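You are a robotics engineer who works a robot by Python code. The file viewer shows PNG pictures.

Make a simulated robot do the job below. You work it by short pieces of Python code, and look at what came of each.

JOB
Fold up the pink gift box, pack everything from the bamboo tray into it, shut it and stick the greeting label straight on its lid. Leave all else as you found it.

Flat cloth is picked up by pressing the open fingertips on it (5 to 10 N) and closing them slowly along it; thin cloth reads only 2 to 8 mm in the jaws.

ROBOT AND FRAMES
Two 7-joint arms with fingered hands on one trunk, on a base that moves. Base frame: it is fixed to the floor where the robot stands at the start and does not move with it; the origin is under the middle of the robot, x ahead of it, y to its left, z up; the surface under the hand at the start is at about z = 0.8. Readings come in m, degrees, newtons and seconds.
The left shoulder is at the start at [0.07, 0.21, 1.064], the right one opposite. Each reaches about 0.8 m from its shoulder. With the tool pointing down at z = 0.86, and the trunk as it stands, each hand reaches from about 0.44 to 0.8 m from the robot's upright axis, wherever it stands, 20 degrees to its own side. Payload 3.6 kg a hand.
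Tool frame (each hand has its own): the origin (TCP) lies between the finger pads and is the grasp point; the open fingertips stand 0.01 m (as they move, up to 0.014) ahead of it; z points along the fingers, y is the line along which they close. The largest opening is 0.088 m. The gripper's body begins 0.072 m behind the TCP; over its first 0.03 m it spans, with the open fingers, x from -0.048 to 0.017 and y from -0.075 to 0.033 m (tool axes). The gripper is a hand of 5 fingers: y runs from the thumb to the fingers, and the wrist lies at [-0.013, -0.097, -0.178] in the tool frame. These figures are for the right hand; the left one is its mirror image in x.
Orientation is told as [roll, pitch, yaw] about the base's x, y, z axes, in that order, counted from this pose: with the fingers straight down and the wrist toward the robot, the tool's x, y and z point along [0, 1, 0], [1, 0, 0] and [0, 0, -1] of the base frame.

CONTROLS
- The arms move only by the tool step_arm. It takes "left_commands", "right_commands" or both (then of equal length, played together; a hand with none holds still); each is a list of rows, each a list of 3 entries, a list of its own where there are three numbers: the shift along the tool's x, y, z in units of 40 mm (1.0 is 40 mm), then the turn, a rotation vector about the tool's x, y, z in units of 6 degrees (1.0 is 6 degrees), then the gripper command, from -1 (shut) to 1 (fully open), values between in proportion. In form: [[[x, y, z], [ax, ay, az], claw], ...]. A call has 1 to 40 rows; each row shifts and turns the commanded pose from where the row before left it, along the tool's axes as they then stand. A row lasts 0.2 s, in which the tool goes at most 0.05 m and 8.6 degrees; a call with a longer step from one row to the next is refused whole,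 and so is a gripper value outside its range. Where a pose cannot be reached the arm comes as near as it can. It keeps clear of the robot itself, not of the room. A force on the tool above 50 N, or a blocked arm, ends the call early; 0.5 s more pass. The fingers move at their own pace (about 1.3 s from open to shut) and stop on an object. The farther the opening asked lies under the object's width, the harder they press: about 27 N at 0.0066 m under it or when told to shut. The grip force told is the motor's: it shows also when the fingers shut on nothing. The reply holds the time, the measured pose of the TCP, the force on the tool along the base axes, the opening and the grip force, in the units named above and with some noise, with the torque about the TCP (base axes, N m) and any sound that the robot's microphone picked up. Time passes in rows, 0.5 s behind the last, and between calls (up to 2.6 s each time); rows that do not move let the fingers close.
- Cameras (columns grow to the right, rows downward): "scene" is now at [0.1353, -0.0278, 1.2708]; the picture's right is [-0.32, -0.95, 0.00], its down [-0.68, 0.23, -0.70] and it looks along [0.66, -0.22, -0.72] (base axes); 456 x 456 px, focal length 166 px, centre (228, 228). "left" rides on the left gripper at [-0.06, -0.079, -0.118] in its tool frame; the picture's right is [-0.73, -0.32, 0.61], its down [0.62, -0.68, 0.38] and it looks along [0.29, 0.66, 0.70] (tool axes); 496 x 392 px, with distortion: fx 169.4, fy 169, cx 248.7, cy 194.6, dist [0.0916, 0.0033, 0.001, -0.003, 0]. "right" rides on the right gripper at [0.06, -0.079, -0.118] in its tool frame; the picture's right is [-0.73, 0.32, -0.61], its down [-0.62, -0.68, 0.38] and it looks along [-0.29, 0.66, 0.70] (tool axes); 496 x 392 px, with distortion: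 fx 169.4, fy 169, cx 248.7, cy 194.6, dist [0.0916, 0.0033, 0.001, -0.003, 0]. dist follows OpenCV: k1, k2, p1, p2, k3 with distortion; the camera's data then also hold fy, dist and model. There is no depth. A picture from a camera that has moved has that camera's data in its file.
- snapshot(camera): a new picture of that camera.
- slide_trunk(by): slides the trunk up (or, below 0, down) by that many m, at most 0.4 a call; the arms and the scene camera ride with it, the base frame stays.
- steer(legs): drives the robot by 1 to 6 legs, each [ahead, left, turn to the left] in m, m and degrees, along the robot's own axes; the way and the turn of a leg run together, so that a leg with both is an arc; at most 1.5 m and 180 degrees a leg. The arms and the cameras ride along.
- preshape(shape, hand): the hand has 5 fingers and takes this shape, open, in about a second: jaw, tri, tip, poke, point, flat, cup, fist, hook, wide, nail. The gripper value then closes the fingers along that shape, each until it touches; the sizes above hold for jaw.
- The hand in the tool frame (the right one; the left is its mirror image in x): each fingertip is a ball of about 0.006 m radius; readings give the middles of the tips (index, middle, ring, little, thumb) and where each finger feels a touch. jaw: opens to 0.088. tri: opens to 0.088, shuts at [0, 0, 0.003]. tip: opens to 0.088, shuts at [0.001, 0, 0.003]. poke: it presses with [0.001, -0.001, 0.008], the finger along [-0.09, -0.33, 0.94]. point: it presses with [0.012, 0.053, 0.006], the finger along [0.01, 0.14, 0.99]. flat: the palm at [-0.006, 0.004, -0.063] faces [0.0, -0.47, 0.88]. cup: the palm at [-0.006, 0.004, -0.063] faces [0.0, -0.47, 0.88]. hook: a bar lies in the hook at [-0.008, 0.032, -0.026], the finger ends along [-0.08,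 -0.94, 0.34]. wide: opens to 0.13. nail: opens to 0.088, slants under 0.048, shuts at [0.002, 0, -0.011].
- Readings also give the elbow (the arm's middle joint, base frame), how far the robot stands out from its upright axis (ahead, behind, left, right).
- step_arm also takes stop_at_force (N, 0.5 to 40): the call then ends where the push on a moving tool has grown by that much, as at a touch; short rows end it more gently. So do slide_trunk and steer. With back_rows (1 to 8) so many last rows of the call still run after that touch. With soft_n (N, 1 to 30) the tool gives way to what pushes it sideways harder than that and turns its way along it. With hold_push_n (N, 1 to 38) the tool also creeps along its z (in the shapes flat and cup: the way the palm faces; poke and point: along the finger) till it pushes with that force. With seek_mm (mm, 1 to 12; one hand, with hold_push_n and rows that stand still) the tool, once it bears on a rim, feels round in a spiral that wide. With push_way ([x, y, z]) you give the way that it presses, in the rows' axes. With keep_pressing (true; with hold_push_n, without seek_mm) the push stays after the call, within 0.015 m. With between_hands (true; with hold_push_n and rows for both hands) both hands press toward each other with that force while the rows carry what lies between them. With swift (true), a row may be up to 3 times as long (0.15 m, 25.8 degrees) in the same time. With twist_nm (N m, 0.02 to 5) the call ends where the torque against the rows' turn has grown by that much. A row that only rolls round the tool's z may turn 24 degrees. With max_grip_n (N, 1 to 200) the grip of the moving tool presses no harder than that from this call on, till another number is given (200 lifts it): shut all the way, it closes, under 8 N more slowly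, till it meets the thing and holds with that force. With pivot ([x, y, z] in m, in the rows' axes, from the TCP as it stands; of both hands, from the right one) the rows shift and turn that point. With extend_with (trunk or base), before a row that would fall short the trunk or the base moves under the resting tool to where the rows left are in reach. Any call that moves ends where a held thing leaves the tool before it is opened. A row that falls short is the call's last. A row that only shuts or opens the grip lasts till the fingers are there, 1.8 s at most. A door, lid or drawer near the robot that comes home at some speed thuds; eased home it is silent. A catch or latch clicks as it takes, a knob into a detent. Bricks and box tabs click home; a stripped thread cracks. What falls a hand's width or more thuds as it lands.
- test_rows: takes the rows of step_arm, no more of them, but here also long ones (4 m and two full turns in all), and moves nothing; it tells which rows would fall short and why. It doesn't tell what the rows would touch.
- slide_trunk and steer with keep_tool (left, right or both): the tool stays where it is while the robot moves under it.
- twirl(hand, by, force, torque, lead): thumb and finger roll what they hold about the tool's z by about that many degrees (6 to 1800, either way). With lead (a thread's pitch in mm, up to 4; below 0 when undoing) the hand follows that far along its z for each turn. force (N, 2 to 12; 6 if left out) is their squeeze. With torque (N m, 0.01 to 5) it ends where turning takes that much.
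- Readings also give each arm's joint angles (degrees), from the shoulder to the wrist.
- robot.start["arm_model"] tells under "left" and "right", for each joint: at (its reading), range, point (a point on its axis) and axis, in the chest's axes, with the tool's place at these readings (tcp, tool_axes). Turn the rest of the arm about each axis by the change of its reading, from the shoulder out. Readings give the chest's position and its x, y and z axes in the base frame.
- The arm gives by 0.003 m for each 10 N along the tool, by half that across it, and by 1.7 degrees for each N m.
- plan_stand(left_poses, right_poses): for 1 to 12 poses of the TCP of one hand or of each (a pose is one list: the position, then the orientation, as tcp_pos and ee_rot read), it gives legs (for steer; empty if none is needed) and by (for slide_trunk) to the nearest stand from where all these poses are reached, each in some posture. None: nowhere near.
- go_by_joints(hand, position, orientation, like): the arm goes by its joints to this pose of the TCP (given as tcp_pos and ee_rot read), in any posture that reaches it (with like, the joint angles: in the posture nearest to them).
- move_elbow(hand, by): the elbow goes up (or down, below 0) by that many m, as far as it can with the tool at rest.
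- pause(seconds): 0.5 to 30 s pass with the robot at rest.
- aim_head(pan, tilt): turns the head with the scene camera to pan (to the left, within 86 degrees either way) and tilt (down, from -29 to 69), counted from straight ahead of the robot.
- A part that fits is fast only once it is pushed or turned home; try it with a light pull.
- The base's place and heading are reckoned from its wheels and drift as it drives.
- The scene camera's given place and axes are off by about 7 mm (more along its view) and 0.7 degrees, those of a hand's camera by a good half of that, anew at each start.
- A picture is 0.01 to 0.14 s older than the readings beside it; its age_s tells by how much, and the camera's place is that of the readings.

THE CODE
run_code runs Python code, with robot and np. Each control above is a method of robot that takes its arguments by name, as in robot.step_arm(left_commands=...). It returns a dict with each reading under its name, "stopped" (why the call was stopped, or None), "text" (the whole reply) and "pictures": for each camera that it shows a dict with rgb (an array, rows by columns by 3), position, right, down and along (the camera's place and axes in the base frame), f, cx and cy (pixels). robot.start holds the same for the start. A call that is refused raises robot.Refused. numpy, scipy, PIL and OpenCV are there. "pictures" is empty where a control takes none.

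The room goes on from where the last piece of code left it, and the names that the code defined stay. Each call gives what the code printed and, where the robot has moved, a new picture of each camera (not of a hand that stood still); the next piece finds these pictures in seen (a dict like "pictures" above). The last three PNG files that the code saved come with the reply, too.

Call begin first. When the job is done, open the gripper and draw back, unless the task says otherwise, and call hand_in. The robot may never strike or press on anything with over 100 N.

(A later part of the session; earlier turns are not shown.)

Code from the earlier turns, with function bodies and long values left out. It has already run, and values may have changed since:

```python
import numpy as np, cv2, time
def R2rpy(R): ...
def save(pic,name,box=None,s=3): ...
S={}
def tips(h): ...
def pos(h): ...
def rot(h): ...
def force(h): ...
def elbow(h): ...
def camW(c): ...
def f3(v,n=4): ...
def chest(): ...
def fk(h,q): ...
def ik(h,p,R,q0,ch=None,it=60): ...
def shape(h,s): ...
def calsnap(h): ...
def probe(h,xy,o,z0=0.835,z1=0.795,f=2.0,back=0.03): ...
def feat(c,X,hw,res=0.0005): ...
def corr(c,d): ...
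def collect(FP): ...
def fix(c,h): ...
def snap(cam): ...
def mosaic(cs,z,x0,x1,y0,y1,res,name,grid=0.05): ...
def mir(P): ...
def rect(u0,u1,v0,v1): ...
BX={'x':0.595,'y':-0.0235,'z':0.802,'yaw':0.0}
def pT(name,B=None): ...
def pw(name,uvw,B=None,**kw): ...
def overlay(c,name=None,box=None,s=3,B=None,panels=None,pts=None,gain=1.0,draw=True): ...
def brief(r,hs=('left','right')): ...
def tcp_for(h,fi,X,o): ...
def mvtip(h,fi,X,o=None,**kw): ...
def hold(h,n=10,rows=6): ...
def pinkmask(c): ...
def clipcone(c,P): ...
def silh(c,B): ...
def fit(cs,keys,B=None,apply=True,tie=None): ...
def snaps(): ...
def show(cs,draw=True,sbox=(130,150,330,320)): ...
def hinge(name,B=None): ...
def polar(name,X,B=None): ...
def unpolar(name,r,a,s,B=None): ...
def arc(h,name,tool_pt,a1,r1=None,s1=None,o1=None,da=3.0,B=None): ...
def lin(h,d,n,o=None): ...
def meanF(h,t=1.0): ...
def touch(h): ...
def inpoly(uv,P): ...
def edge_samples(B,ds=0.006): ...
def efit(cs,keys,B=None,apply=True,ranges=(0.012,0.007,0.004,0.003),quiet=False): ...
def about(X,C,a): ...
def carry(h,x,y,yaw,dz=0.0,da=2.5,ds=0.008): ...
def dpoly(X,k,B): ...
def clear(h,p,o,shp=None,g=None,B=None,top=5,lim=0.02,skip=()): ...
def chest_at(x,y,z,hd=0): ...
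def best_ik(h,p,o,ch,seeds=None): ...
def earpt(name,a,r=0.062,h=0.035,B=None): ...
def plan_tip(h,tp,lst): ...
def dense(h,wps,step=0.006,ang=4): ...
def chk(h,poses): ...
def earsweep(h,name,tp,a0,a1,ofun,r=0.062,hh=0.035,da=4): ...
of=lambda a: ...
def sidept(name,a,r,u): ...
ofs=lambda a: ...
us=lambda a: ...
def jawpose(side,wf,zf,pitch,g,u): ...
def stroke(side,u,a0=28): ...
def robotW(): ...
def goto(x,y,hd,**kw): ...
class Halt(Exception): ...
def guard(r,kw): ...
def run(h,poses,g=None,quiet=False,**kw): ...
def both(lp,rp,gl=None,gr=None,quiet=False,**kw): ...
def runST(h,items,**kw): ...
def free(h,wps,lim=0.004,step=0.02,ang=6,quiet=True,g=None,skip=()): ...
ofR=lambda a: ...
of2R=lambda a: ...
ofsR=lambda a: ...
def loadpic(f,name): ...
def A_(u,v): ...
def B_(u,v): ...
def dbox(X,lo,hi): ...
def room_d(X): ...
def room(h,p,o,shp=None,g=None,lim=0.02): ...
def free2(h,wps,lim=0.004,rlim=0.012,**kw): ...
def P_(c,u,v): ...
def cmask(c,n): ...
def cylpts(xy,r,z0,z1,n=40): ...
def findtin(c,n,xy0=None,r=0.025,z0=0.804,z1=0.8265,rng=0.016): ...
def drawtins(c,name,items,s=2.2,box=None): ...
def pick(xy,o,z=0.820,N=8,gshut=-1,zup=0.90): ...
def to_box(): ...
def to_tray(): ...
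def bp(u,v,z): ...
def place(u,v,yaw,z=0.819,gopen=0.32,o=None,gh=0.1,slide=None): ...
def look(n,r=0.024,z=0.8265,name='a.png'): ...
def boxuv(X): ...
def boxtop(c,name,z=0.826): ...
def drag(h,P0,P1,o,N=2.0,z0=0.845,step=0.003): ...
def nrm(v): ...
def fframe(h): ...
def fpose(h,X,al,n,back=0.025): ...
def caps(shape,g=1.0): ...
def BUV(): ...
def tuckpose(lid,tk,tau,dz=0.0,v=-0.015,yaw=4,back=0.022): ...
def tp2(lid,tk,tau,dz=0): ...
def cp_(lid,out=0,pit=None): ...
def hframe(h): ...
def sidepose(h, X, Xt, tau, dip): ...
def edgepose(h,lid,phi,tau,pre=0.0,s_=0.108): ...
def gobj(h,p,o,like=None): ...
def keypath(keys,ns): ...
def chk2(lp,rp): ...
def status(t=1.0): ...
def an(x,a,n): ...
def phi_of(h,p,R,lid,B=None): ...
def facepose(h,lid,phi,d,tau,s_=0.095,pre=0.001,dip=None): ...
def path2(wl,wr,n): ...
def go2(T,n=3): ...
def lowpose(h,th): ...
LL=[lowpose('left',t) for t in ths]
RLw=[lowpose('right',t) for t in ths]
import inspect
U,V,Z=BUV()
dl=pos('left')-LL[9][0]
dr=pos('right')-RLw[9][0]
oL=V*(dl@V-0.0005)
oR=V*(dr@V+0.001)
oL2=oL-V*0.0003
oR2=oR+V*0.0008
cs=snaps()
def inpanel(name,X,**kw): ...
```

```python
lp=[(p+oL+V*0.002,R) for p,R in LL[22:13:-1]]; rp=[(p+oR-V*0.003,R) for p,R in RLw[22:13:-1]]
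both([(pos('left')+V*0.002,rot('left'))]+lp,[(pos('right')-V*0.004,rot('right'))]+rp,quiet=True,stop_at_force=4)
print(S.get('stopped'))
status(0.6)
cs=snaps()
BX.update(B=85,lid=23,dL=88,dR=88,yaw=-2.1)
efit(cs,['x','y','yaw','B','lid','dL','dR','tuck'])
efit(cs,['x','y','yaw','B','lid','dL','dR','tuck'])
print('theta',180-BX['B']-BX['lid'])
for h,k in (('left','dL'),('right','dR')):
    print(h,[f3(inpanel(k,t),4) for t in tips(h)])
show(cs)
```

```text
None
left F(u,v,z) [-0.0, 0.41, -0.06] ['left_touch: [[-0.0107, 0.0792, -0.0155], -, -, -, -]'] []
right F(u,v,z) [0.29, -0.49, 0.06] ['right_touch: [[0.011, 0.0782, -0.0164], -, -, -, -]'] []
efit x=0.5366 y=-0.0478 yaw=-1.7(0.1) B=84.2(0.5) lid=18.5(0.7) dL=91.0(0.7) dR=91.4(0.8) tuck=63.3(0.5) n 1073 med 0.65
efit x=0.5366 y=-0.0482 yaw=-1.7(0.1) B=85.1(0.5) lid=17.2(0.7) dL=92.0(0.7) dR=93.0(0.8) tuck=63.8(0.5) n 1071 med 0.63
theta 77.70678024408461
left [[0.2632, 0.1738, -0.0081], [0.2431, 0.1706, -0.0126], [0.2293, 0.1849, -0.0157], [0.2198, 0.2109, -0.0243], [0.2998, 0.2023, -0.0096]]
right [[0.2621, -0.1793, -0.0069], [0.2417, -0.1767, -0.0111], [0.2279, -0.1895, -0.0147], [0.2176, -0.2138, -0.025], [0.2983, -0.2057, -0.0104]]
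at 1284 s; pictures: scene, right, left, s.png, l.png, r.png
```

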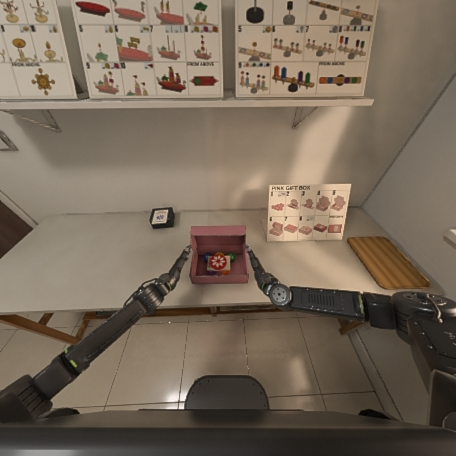

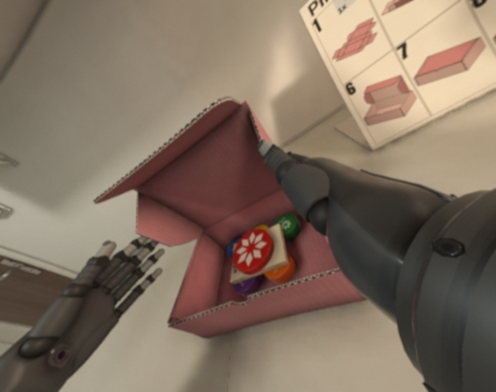

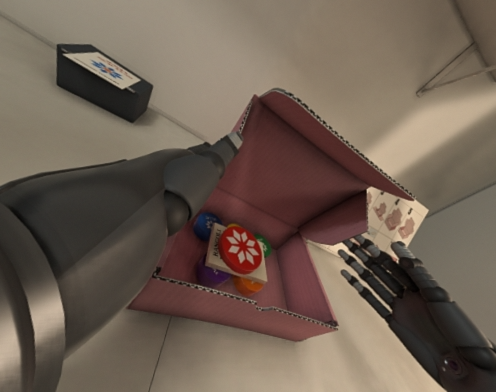

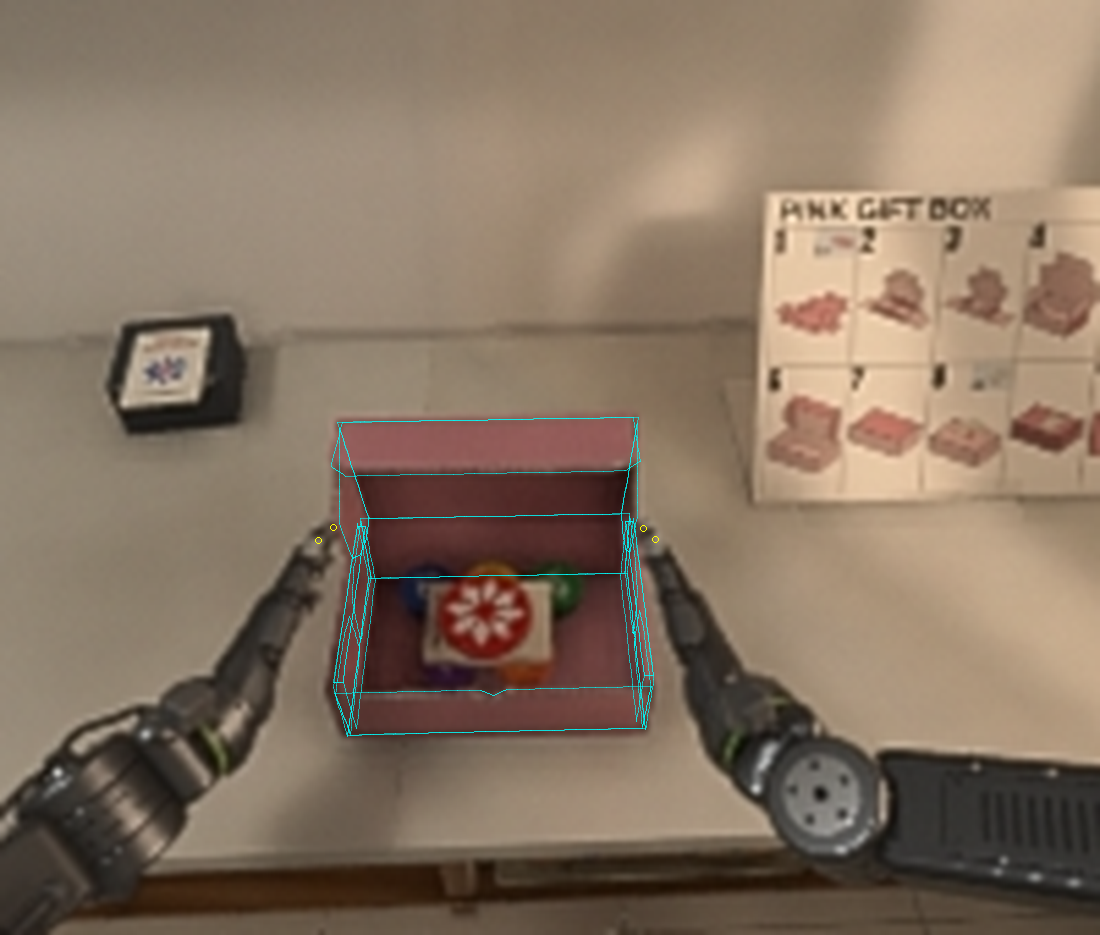

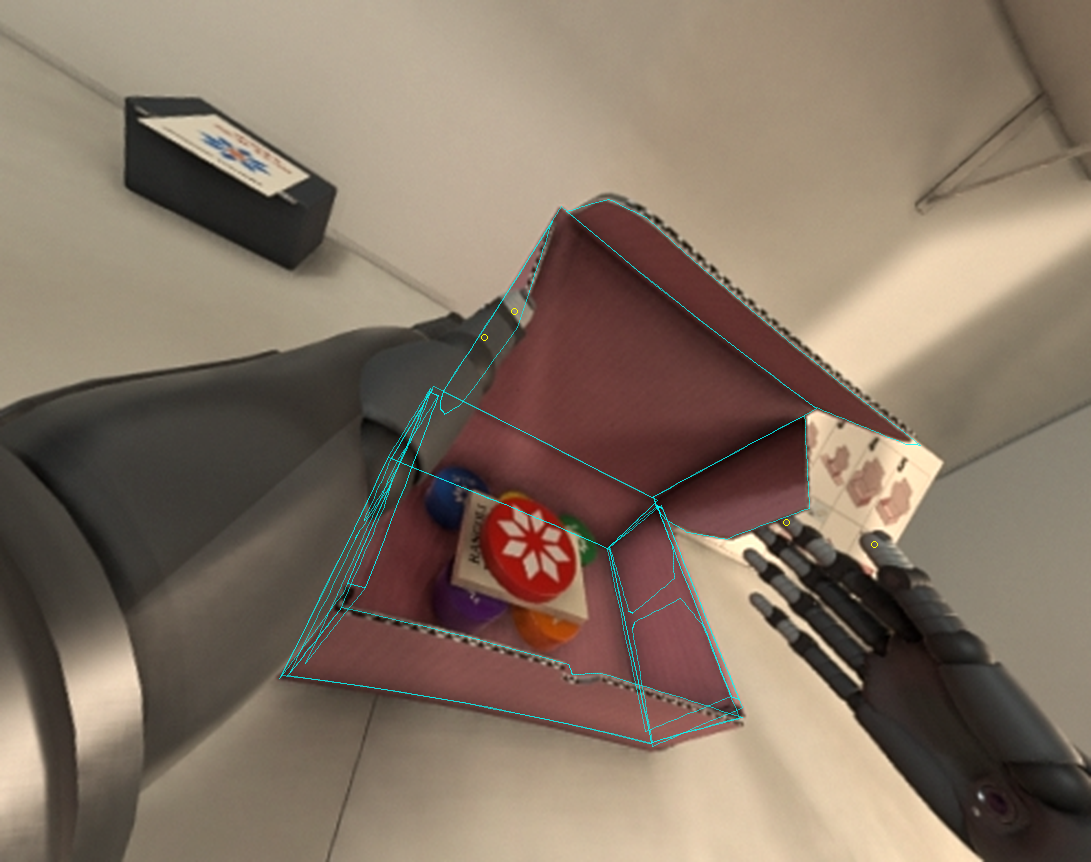

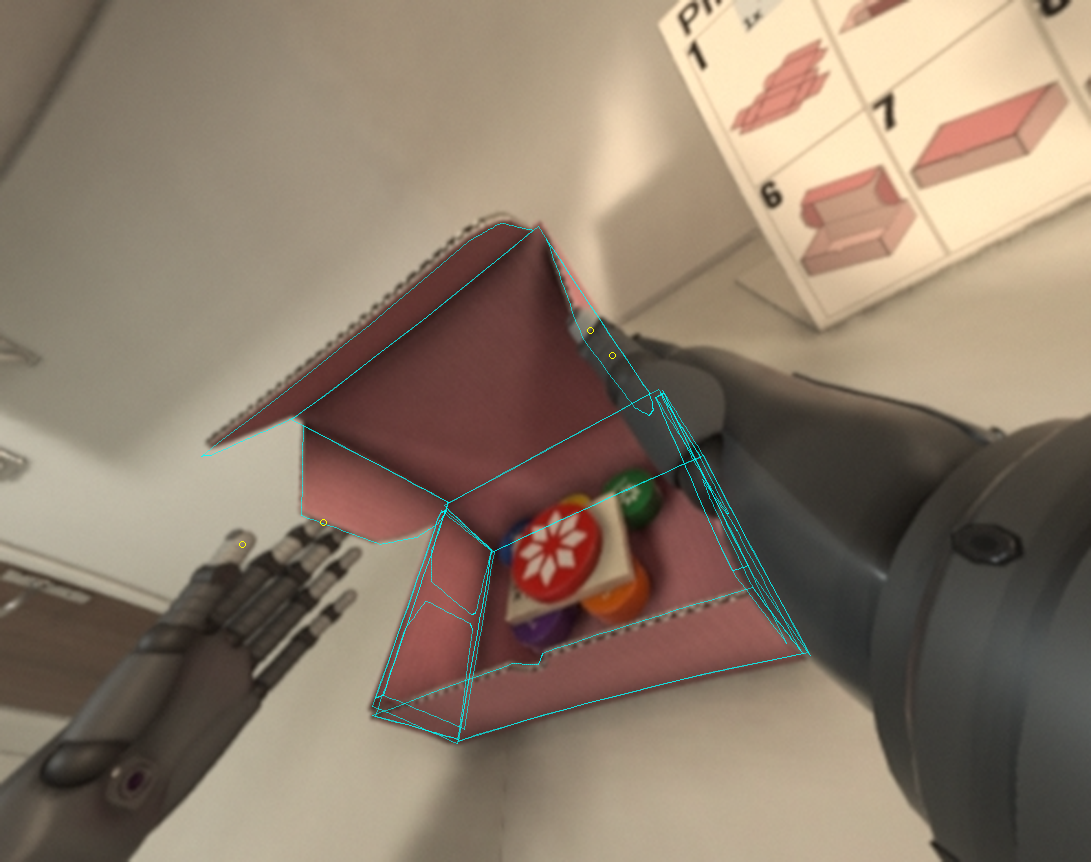

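```python
U,V,Z=BUV()
go2({'left':(pos('left')+V*0.028,rot('left')),'right':(pos('right')-V*0.028,rot('right'))},5)
status(1.0)
cs=snaps()
BX.update(dL=80,dR=80)
efit(cs,['x','y','yaw','B','lid','dL','dR','tuck'])
efit(cs,['x','y','yaw','B','lid','dL','dR','tuck'])
print('theta',180-BX['B']-BX['lid'])
for h,k in (('left','dL'),('right','dR')):
    print(h,[f3(inpanel(k,t),4) for t in tips(h)])
show(cs)
```

```text
left F(u,v,z) [-0.05, -0.02, -0.13] [] []
right F(u,v,z) [-0.11, -0.0, -0.17] [] []
efit x=0.5361 y=-0.0479 yaw=-1.7(0.1) B=86.4(0.4) lid=17.7(0.6) dL=78.5(0.4) dR=77.2(0.6) tuck=64.7(0.4) n 1222 med 0.58
efit x=0.5361 y=-0.0479 yaw=-1.7(0.1) B=86.4(0.4) lid=17.6(0.6) dL=78.5(0.4) dR=77.5(0.6) tuck=64.7(0.4) n 1225 med 0.58
theta 75.93223970351504
left [[0.2669, 0.1747, -0.0209], [0.2458, 0.1729, -0.0266], [0.2326, 0.1879, -0.0263], [0.2239, 0.2155, -0.0285], [0.3035, 0.2013, -0.0167]]
right [[0.2646, -0.18, -0.0204], [0.2438, -0.179, -0.0226], [0.2304, -0.1928, -0.0226], [0.2209, -0.2192, -0.026], [0.3012, -0.2052, -0.0146]]
at 1288 s; pictures: scene, right, left, s.png, l.png, r.png
```

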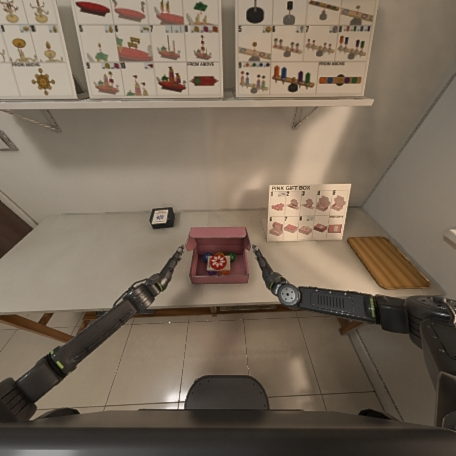

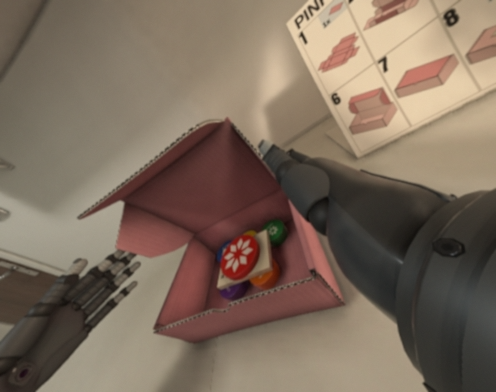

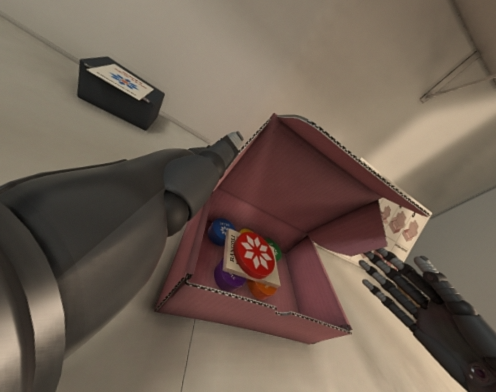

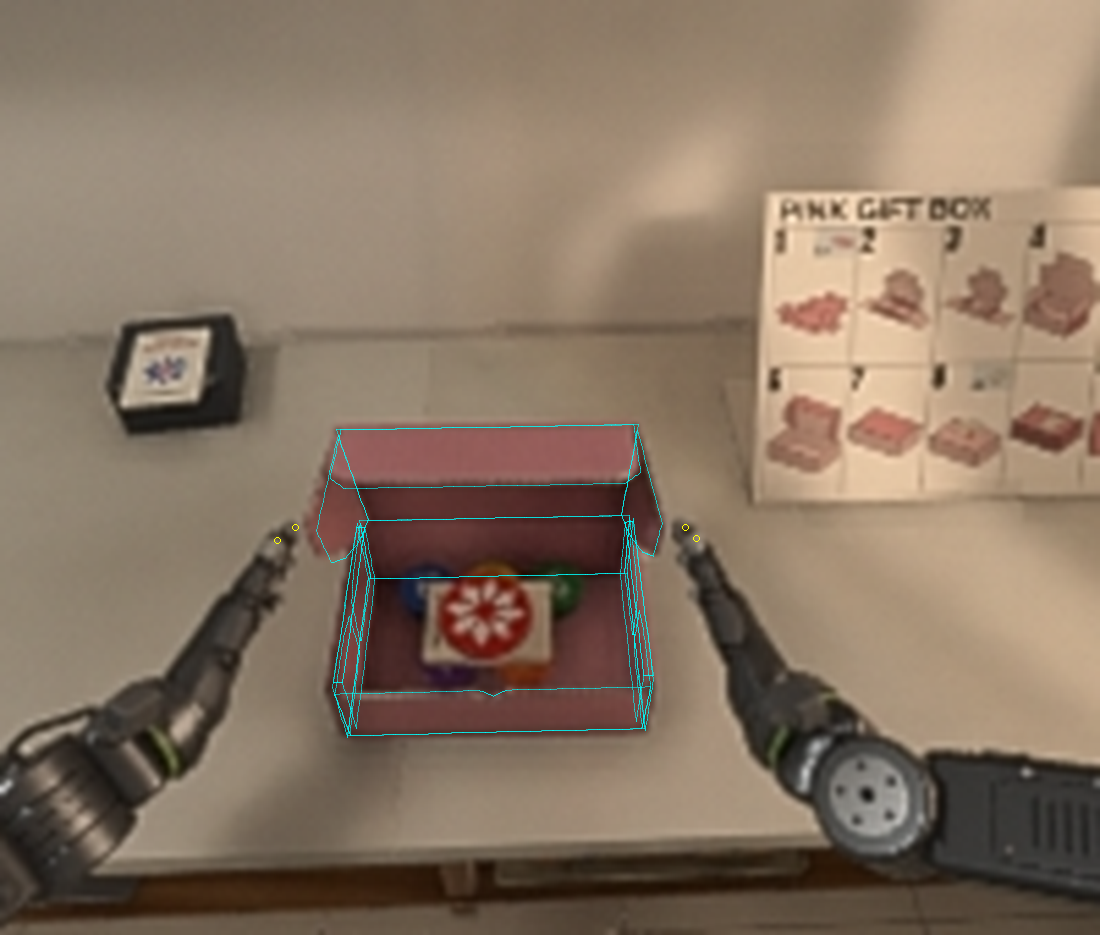

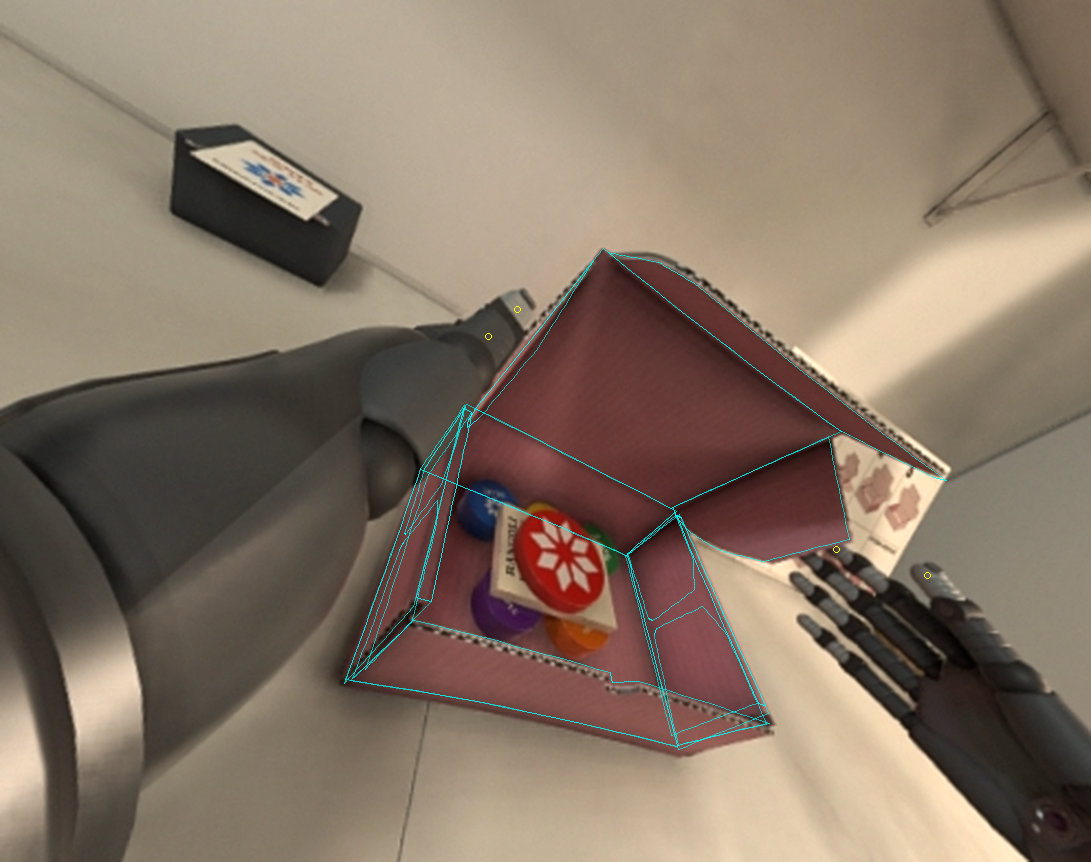

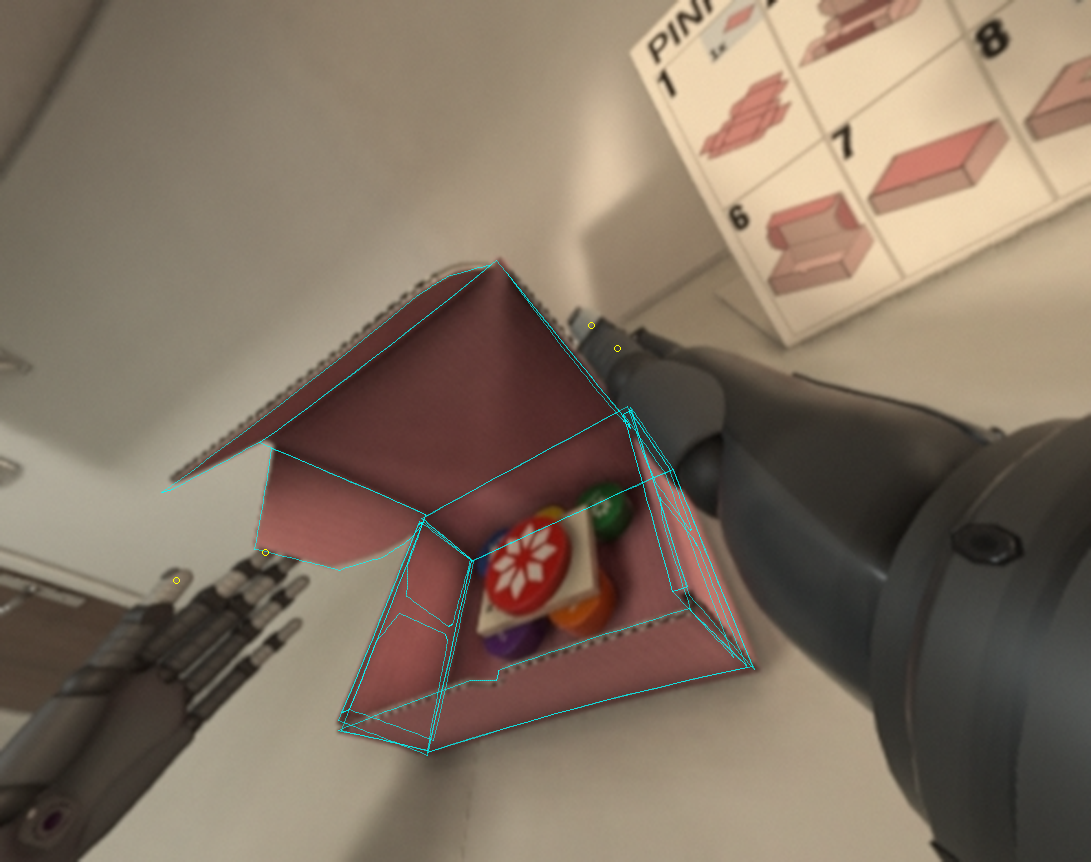

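```python
BX['yaw']=-2.0
lid0=BX['lid']
phR=np.linspace(70,121,13); phL=np.linspace(70,99,13)
RP=[facepose('right',lid0,p,0.048,np.interp(p,[70,90,121],[22,26,48]),s_=0.088,pre=0.001) for p in phR]
LPp=[facepose('left',lid0,p,0.048,np.interp(p,[70,90,121],[22,26,48]),s_=0.088,pre=0.001) for p in phL]
for i in (0,2,6,9,12):
    print(i,round(phR[i]),f3(RP[i][0]),f3(R2rpy(RP[i][1]),0),clear('right',*RP[i],B=dict(BX,dR=max(phR[i],77),dL=max(phL[i],77)),top=4,lim=0.01))
    print(i,round(phL[i]),f3(LPp[i][0]),f3(R2rpy(LPp[i][1]),0),clear('left',*LPp[i],B=dict(BX,dR=max(phR[i],77),dL=max(phL[i],77)),top=4,lim=0.01))
lp,rp=path2([LPp[0]],[RP[0]],[4])
chk2(lp+LPp[1:],rp+RP[1:])
print(elbow('right'),elbow('left'))
```

```text
0 70 [0.47, -0.1603, 0.9678] [79.0, 3.0, -7.0] [(4, 'f1_0', 'dR')]
0 70 [0.478, 0.0689, 0.9678] [-79.0, 3.0, 3.0] [(4, 'f1_0', 'dL')]
2 78 [0.4674, -0.156, 0.9673] [79.0, 3.0, -6.0] [(-2, 'f1_0', 'dR')]
2 75 [0.4762, 0.0665, 0.9675] [-79.0, 3.0, 3.0] [(0, 'f1_0', 'dL')]
6 96 [0.4652, -0.1507, 0.967] [80.0, 3.0, 0.0] [(-3, 'f1_0', 'dR')]
6 84 [0.4738, 0.0615, 0.9671] [-80.0, 3.0, 1.0] [(-2, 'f1_0', 'dL')]
9 108 [0.467, -0.1533, 0.9673] [82.0, 3.0, 9.0] [(-5, 'f1_0', 'dR')]
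9 92 [0.4727, 0.0589, 0.967] [-80.0, 3.0, -2.0] [(-3, 'f1_0', 'dL')]
12 121 [0.4731, -0.1564, 0.9679] [83.0, 2.0, 18.0] [(-7, 'f1_0', 'dR')]
12 99 [0.4726, 0.0603, 0.9671] [-81.0, 3.0, -7.0] [(-4, 'f1_0', 'dL')]
every row is in reach
left fingertips at the last pose, as now bent (base frame): [[0.554, -0.078, 0.976], [0.563, -0.08, 0.956], [0.556, -0.072, 0.939], [0.543, -0.051, 0.923], [0.529, -0.052, 1.004]]
right fingertips at the last pose, as now bent (base frame): [[0.499, -0.287, 0.977], [0.506, -0.285, 0.958], [0.499, -0.291, 0.
[ 0.16830773 -0.48092591  1.1438    ] [0.08956657 0.35269948 1.0631    ]
at 1288 s; pictures: scene
```

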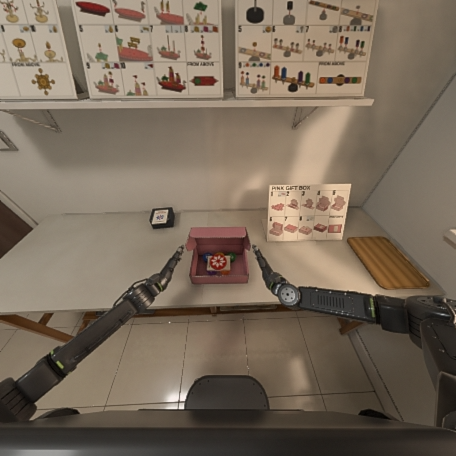

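```python
both(lp,rp,quiet=True)
both(LPp[1:11]+[LPp[10]],RP[1:12],quiet=True,stop_at_force=4)
print(S.get('stopped'))
status(0.6)
cs=snaps()
BX.update(dL=97,dR=119)
efit(cs,['x','y','yaw','B','lid','dL','dR','tuck'])
efit(cs,['x','y','yaw','B','lid','dL','dR','tuck'])
print('theta',180-BX['B']-BX['lid'])
for h,k in (('left','dL'),('right','dR')):
    print(h,[f3(inpanel(k,t),4) for t in tips(h)])
show(cs)
```

```text
None
left F(u,v,z) [-0.04, 1.11, 0.02] ['left_touch: [-, [0.0081, 0.0889, -0.0115], -, -, -]'] []
right F(u,v,z) [-0.34, -1.67, -0.73] ['right_touch: [-, [-0.005, 0.0954, -0.0149], -, -, -]'] []
efit x=0.5386 y=-0.0465 yaw=-1.5(0.1) B=87.5(0.4) lid=15.5(0.7) dL=90.3(0.6) dR=119.5(0.6) tuck=66.0(0.5) n 1152 med 0.68
efit x=0.5387 y=-0.0465 yaw=-1.4(0.1) B=87.4(0.4) lid=15.8(0.7) dL=90.4(0.6) dR=119.6(0.6) tuck=65.8(0.5) n 1154 med 0.67
theta 76.80500449645865
left [[0.2644, 0.156, -0.009], [0.2439, 0.1539, -0.007], [0.2293, 0.1649, -0.0149], [0.2187, 0.1874, -0.0299], [0.2999, 0.1804, -0.0236]]
right [[0.2635, -0.1476, -0.0159], [0.243, -0.1497, -0.0109], [0.2283, -0.1546, -0.0227], [0.2149, -0.1594, -0.0471], [0.297, -0.1528, -0.0453]]
at 1295 s; pictures: scene, right, left, s.png, l.png, r.png
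```

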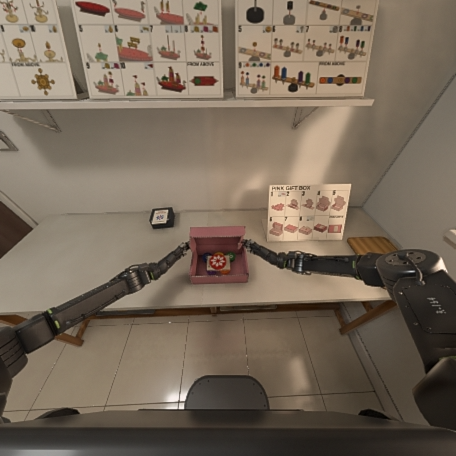

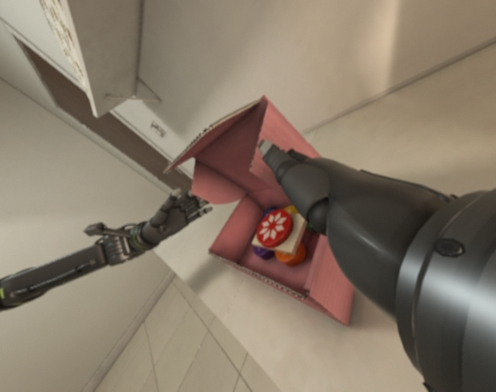

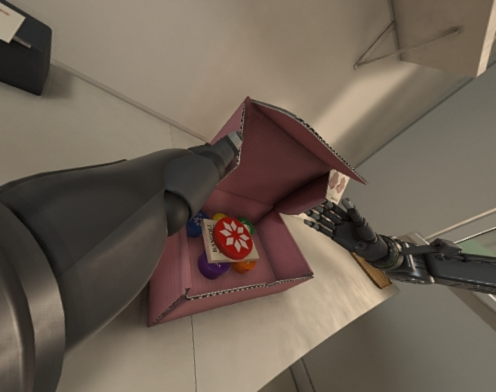

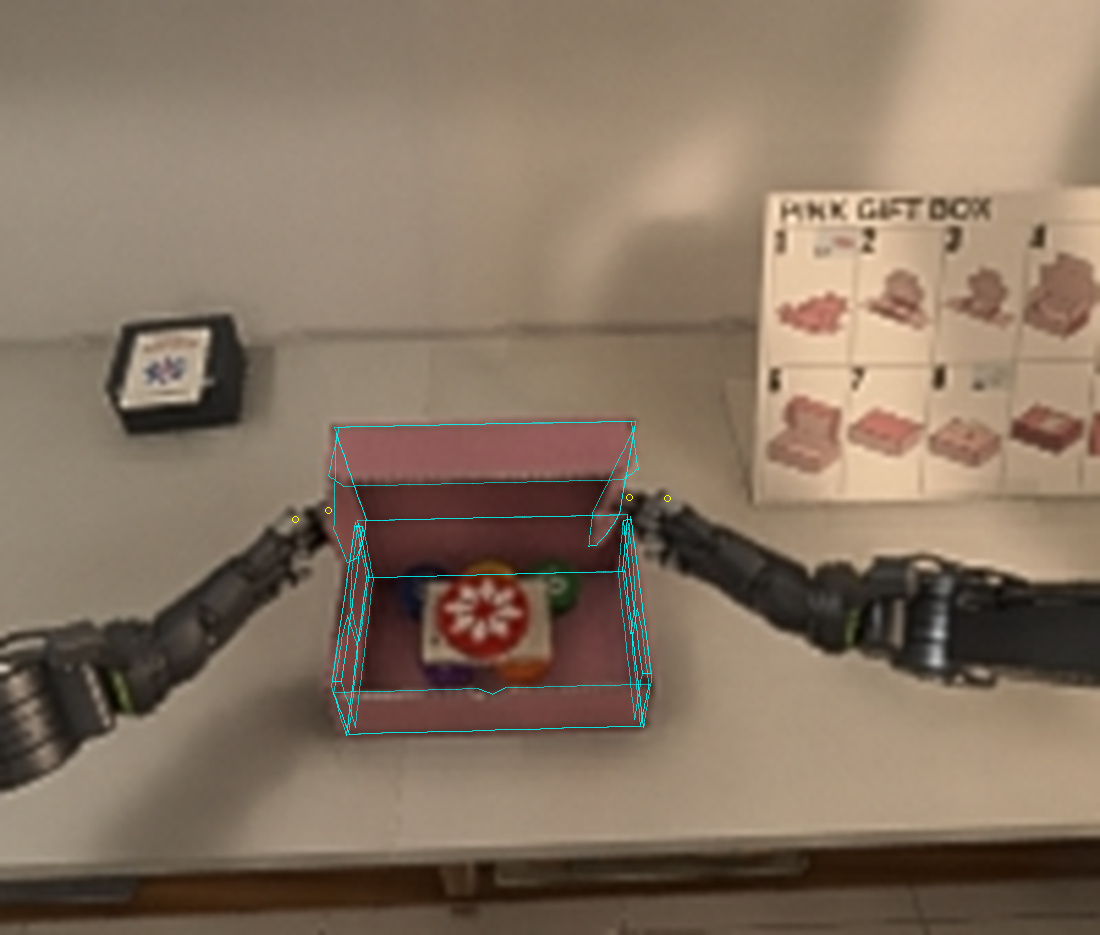

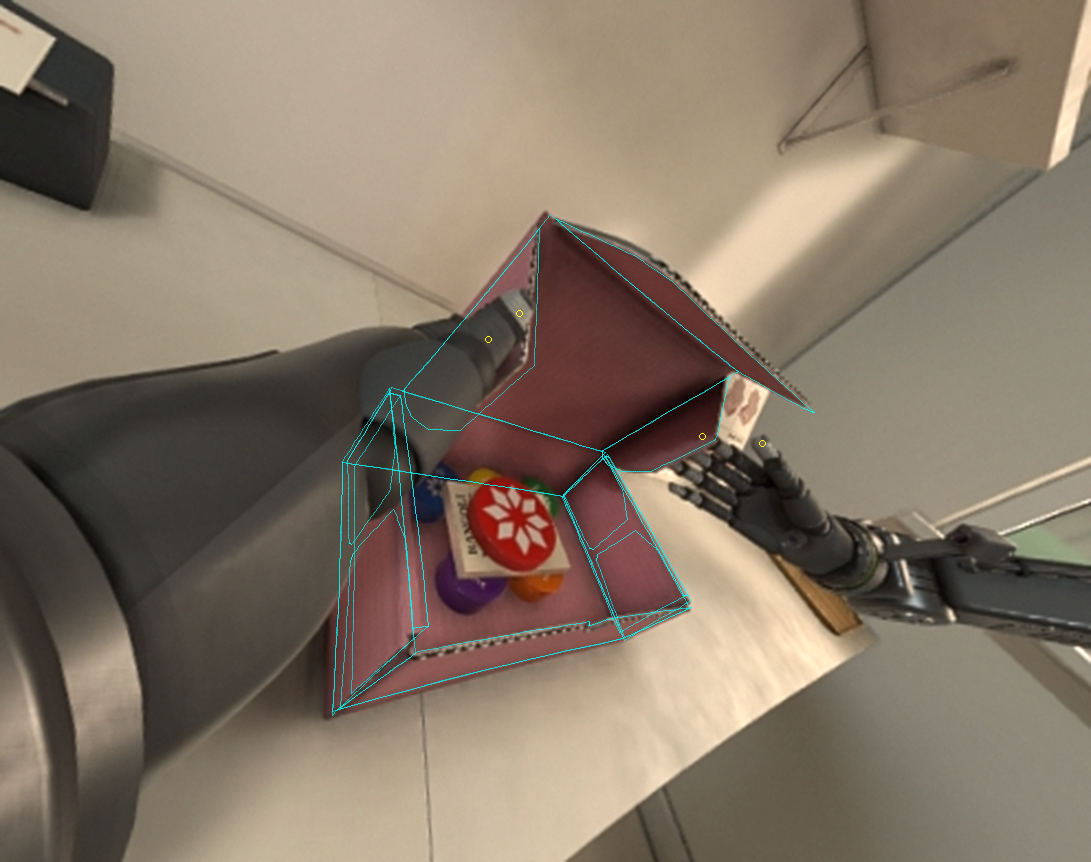

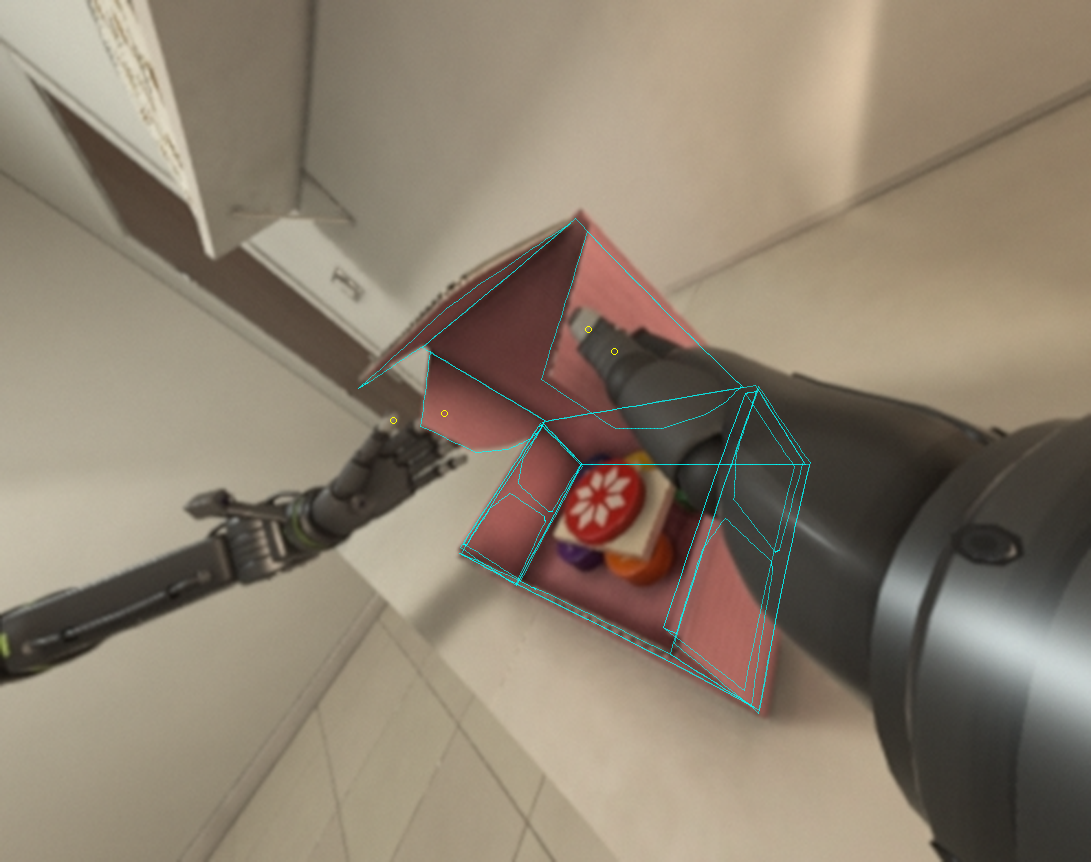

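```python
status(2.0)
U,V,Z=BUV()
both([(pos('left'),rot('left'))]*6,RP[10:1:-1],quiet=True)
status(1.5)
cs=snaps()
BX.update(dL=92,dR=95)
efit(cs,['x','y','yaw','B','lid','dL','dR','tuck'])
efit(cs,['x','y','yaw','B','lid','dL','dR','tuck'])
print('theta',180-BX['B']-BX['lid'])
for h,k in (('left','dL'),('right','dR')):
    print(h,[f3(inpanel(k,t),4) for t in tips(h)])
show(cs)
```

```text
left F(u,v,z) [0.26, 0.77, 0.01] ['left_touch: [-, [0.0084, 0.0884, -0.0119], -, -, -]'] []
right F(u,v,z) [-0.56, -1.98, 0.09] ['right_touch: [-, [-0.0056, 0.0966, -0.0162], -, -, -]'] []
left F(u,v,z) [0.58, 0.88, -0.16] ['left_touch: [-, [0.0086, 0.0896, -0.0126], -, -, -]'] []
right F(u,v,z) [0.12, -0.03, -0.02] [] []
efit x=0.5388 y=-0.0462 yaw=-0.9(0.1) B=86.9(0.4) lid=19.2(0.6) dL=89.7(0.5) dR=90.6(0.5) tuck=65.5(0.5) n 1151 med 0.57
efit x=0.5389 y=-0.0462 yaw=-0.9(0.1) B=86.9(0.4) lid=19.2(0.6) dL=89.8(0.5) dR=90.6(0.5) tuck=65.5(0.5) n 1150 med 0.56
theta 73.90753985489441
left [[0.2667, 0.1502, -0.0083], [0.245, 0.1484, -0.0068], [0.2315, 0.1609, -0.0143], [0.222, 0.184, -0.0292], [0.3027, 0.1728, -0.0232]]
right [[0.2684, -0.1528, -0.0253], [0.2484, -0.151, -0.0243], [0.2342, -0.1649, -0.0294], [0.2242, -0.1872, -0.0436], [0.3054, -0.1758, -0.036]]
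at 1305 s; pictures: scene, right, s.png, l.png, r.png
```

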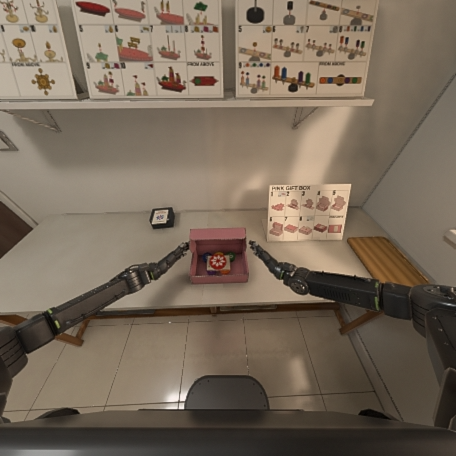

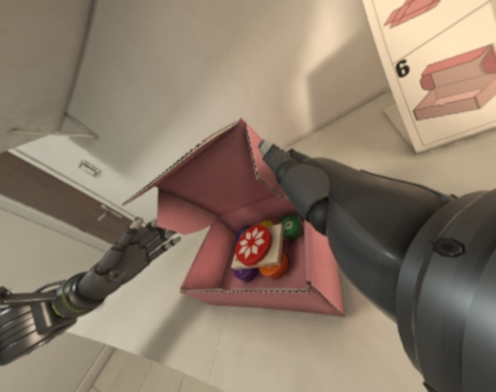

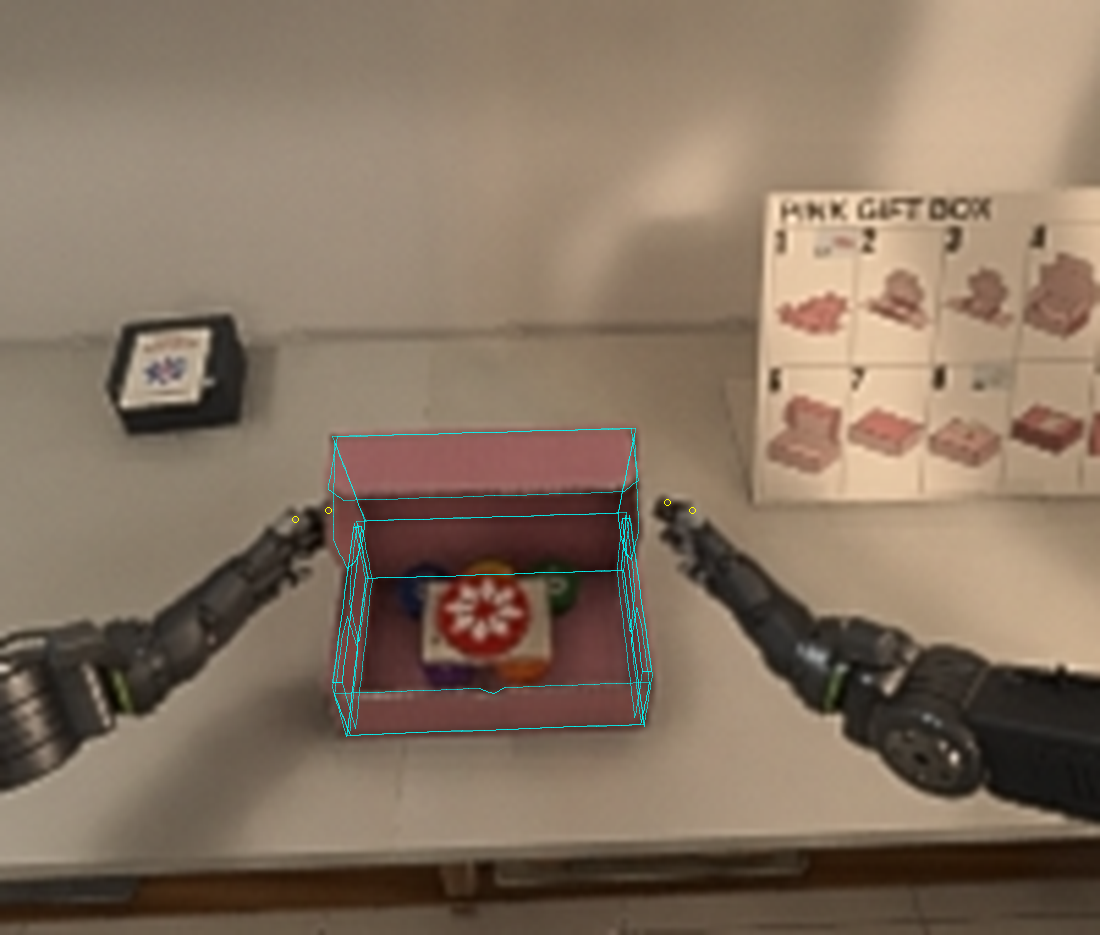

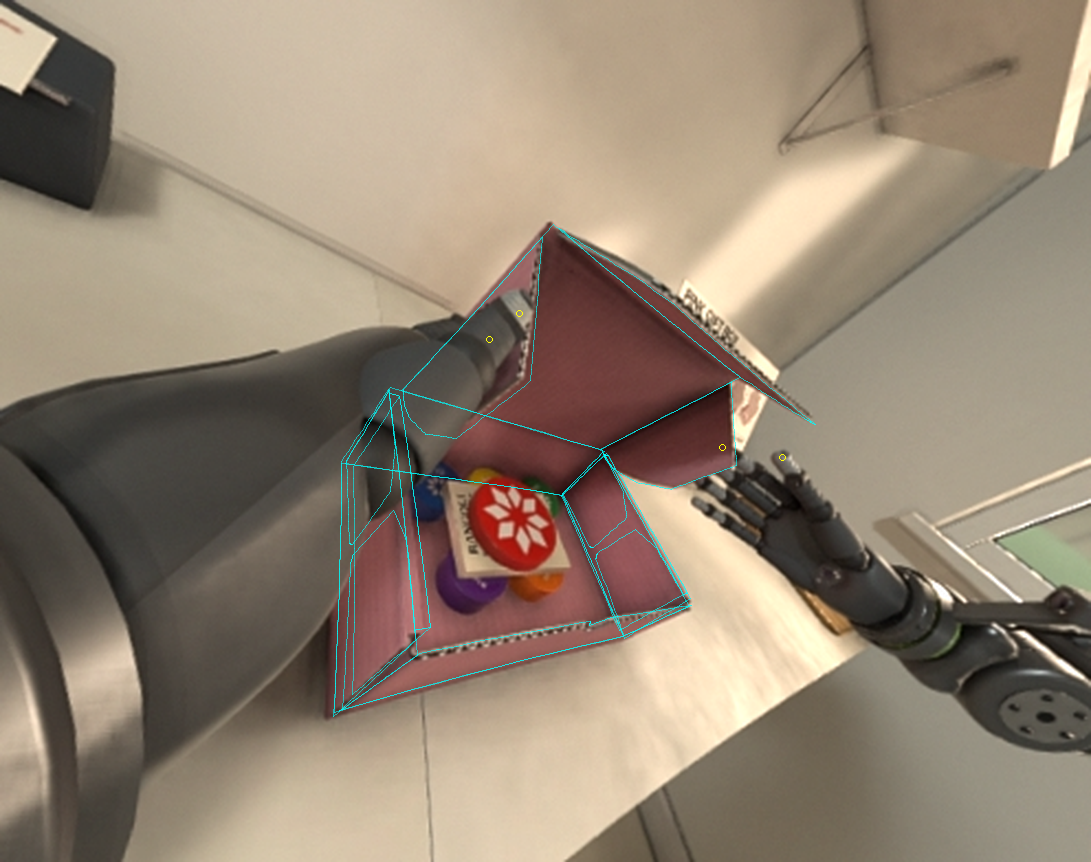

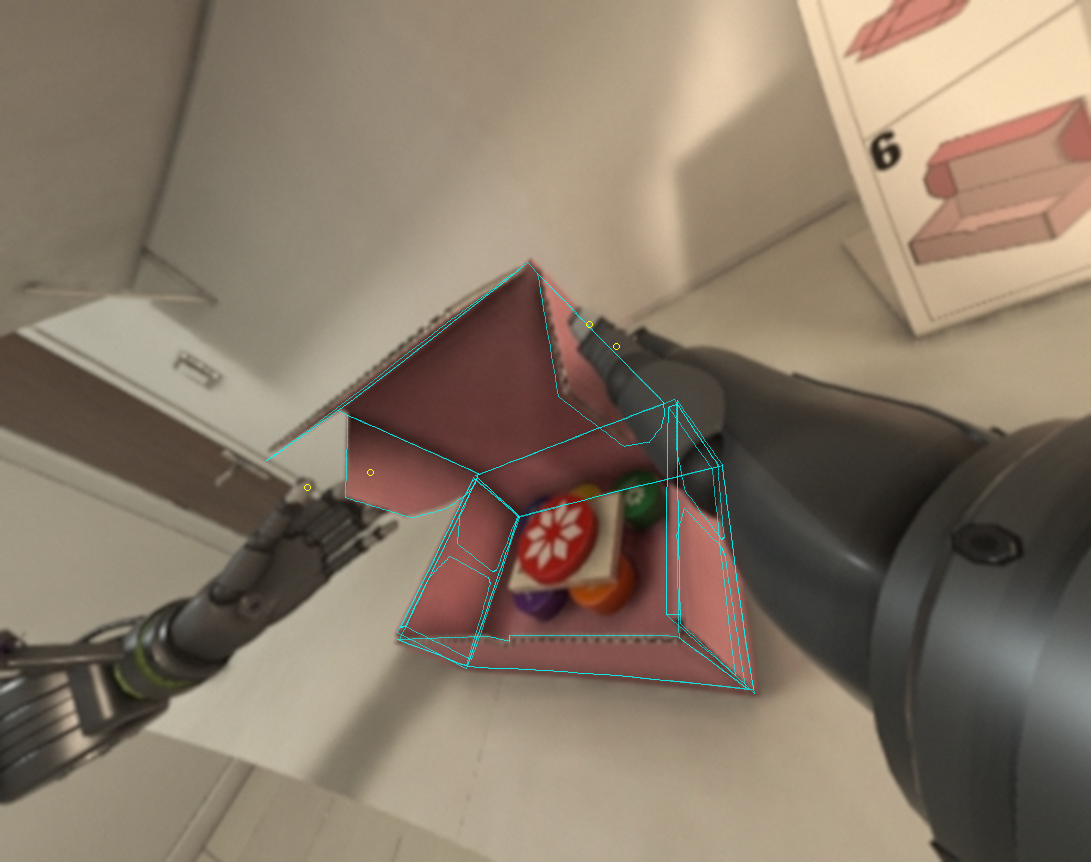

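```python
BX['yaw']=-1.4
def palmR(h,toe,dip,roll=0):
    # flat hand, palm down; fingers point along box U turned inward by toe, dipping by dip; roll>0 lifts the thumb side
    U,V,Z=BUV(); s=1 if h=='left' else -1; a_,n_,sx=hframe(h); t,d,r=np.radians([toe,dip,roll])
    inw=-s*V; fh=U*np.cos(t)+inw*np.sin(t); side=inw*np.cos(t)-U*np.sin(t)
    al=fh*np.cos(d)-Z*np.sin(d); n0=-Z*np.cos(d)-fh*np.sin(d); n=n0*np.cos(r)+side*np.sin(r)
    return np.c_[al,n,np.cross(al,n)]@np.c_[a_,n_,np.cross(a_,n_)].T
MT=np.array(S['right_fingertips'][1]); print(S['right_fingertips'])
def tuckpose(th,phi,r,R,v=0.0,Bw=87.0,gap=0.0):
    X=pw('tuck',[0.311+r,v,-0.009-gap],B=dict(BX,B=Bw,lid=180-Bw-th,tuck=phi)); return X-R@MT,R
for toe,dip,roll in ((15,25,10),(15,30,20),(20,30,30)):
    Rr=palmR('right',toe,dip,roll)
    print(toe,dip,roll,f3(R2rpy(Rr),0))
    for th,phi,r in ((75,65,0.022),(55,70,0.022),(40,73,0.022),(28,95,0.058),(22,97,0.058)):
        p,R=tuckpose(th,phi,r,Rr)
        print('  ',th,f3(p),clear('right',p,R,B=dict(BX,B=87,lid=93-th,tuck=phi),top=5,lim=0.015),best_ik('right',p,R)[1:] if False else '')
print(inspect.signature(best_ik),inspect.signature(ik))
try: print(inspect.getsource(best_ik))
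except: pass
```

```text
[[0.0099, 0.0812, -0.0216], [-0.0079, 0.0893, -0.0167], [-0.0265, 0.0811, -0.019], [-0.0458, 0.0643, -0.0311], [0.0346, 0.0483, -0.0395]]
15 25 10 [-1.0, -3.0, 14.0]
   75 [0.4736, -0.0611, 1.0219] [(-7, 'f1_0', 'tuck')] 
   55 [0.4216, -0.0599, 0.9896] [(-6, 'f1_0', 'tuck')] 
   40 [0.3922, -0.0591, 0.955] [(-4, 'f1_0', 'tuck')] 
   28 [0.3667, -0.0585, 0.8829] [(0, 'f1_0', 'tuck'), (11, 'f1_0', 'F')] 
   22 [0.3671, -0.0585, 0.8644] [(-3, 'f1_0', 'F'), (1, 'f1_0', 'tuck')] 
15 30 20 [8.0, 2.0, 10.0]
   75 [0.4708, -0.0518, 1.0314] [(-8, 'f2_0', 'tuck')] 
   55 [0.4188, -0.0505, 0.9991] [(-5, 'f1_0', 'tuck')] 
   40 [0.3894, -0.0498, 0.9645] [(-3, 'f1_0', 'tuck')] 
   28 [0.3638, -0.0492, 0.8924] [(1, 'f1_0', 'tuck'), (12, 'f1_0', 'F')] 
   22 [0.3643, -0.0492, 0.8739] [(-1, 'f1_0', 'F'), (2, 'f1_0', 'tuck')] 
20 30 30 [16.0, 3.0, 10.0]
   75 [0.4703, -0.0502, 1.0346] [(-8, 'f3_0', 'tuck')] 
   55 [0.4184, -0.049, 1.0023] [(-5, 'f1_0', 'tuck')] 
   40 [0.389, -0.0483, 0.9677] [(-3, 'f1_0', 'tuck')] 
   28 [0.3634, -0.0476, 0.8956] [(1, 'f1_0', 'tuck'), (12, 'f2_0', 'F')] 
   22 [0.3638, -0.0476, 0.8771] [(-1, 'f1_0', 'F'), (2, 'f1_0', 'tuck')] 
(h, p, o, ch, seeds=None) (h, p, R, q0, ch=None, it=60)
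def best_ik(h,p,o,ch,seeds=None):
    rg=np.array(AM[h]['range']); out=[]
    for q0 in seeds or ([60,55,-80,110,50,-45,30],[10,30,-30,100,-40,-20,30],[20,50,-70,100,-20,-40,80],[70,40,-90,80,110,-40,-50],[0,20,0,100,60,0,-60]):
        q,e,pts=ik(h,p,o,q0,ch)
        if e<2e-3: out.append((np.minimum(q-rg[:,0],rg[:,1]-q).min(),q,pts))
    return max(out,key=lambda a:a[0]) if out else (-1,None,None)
at 1305 s; pictures: none, as the robot has not moved
```

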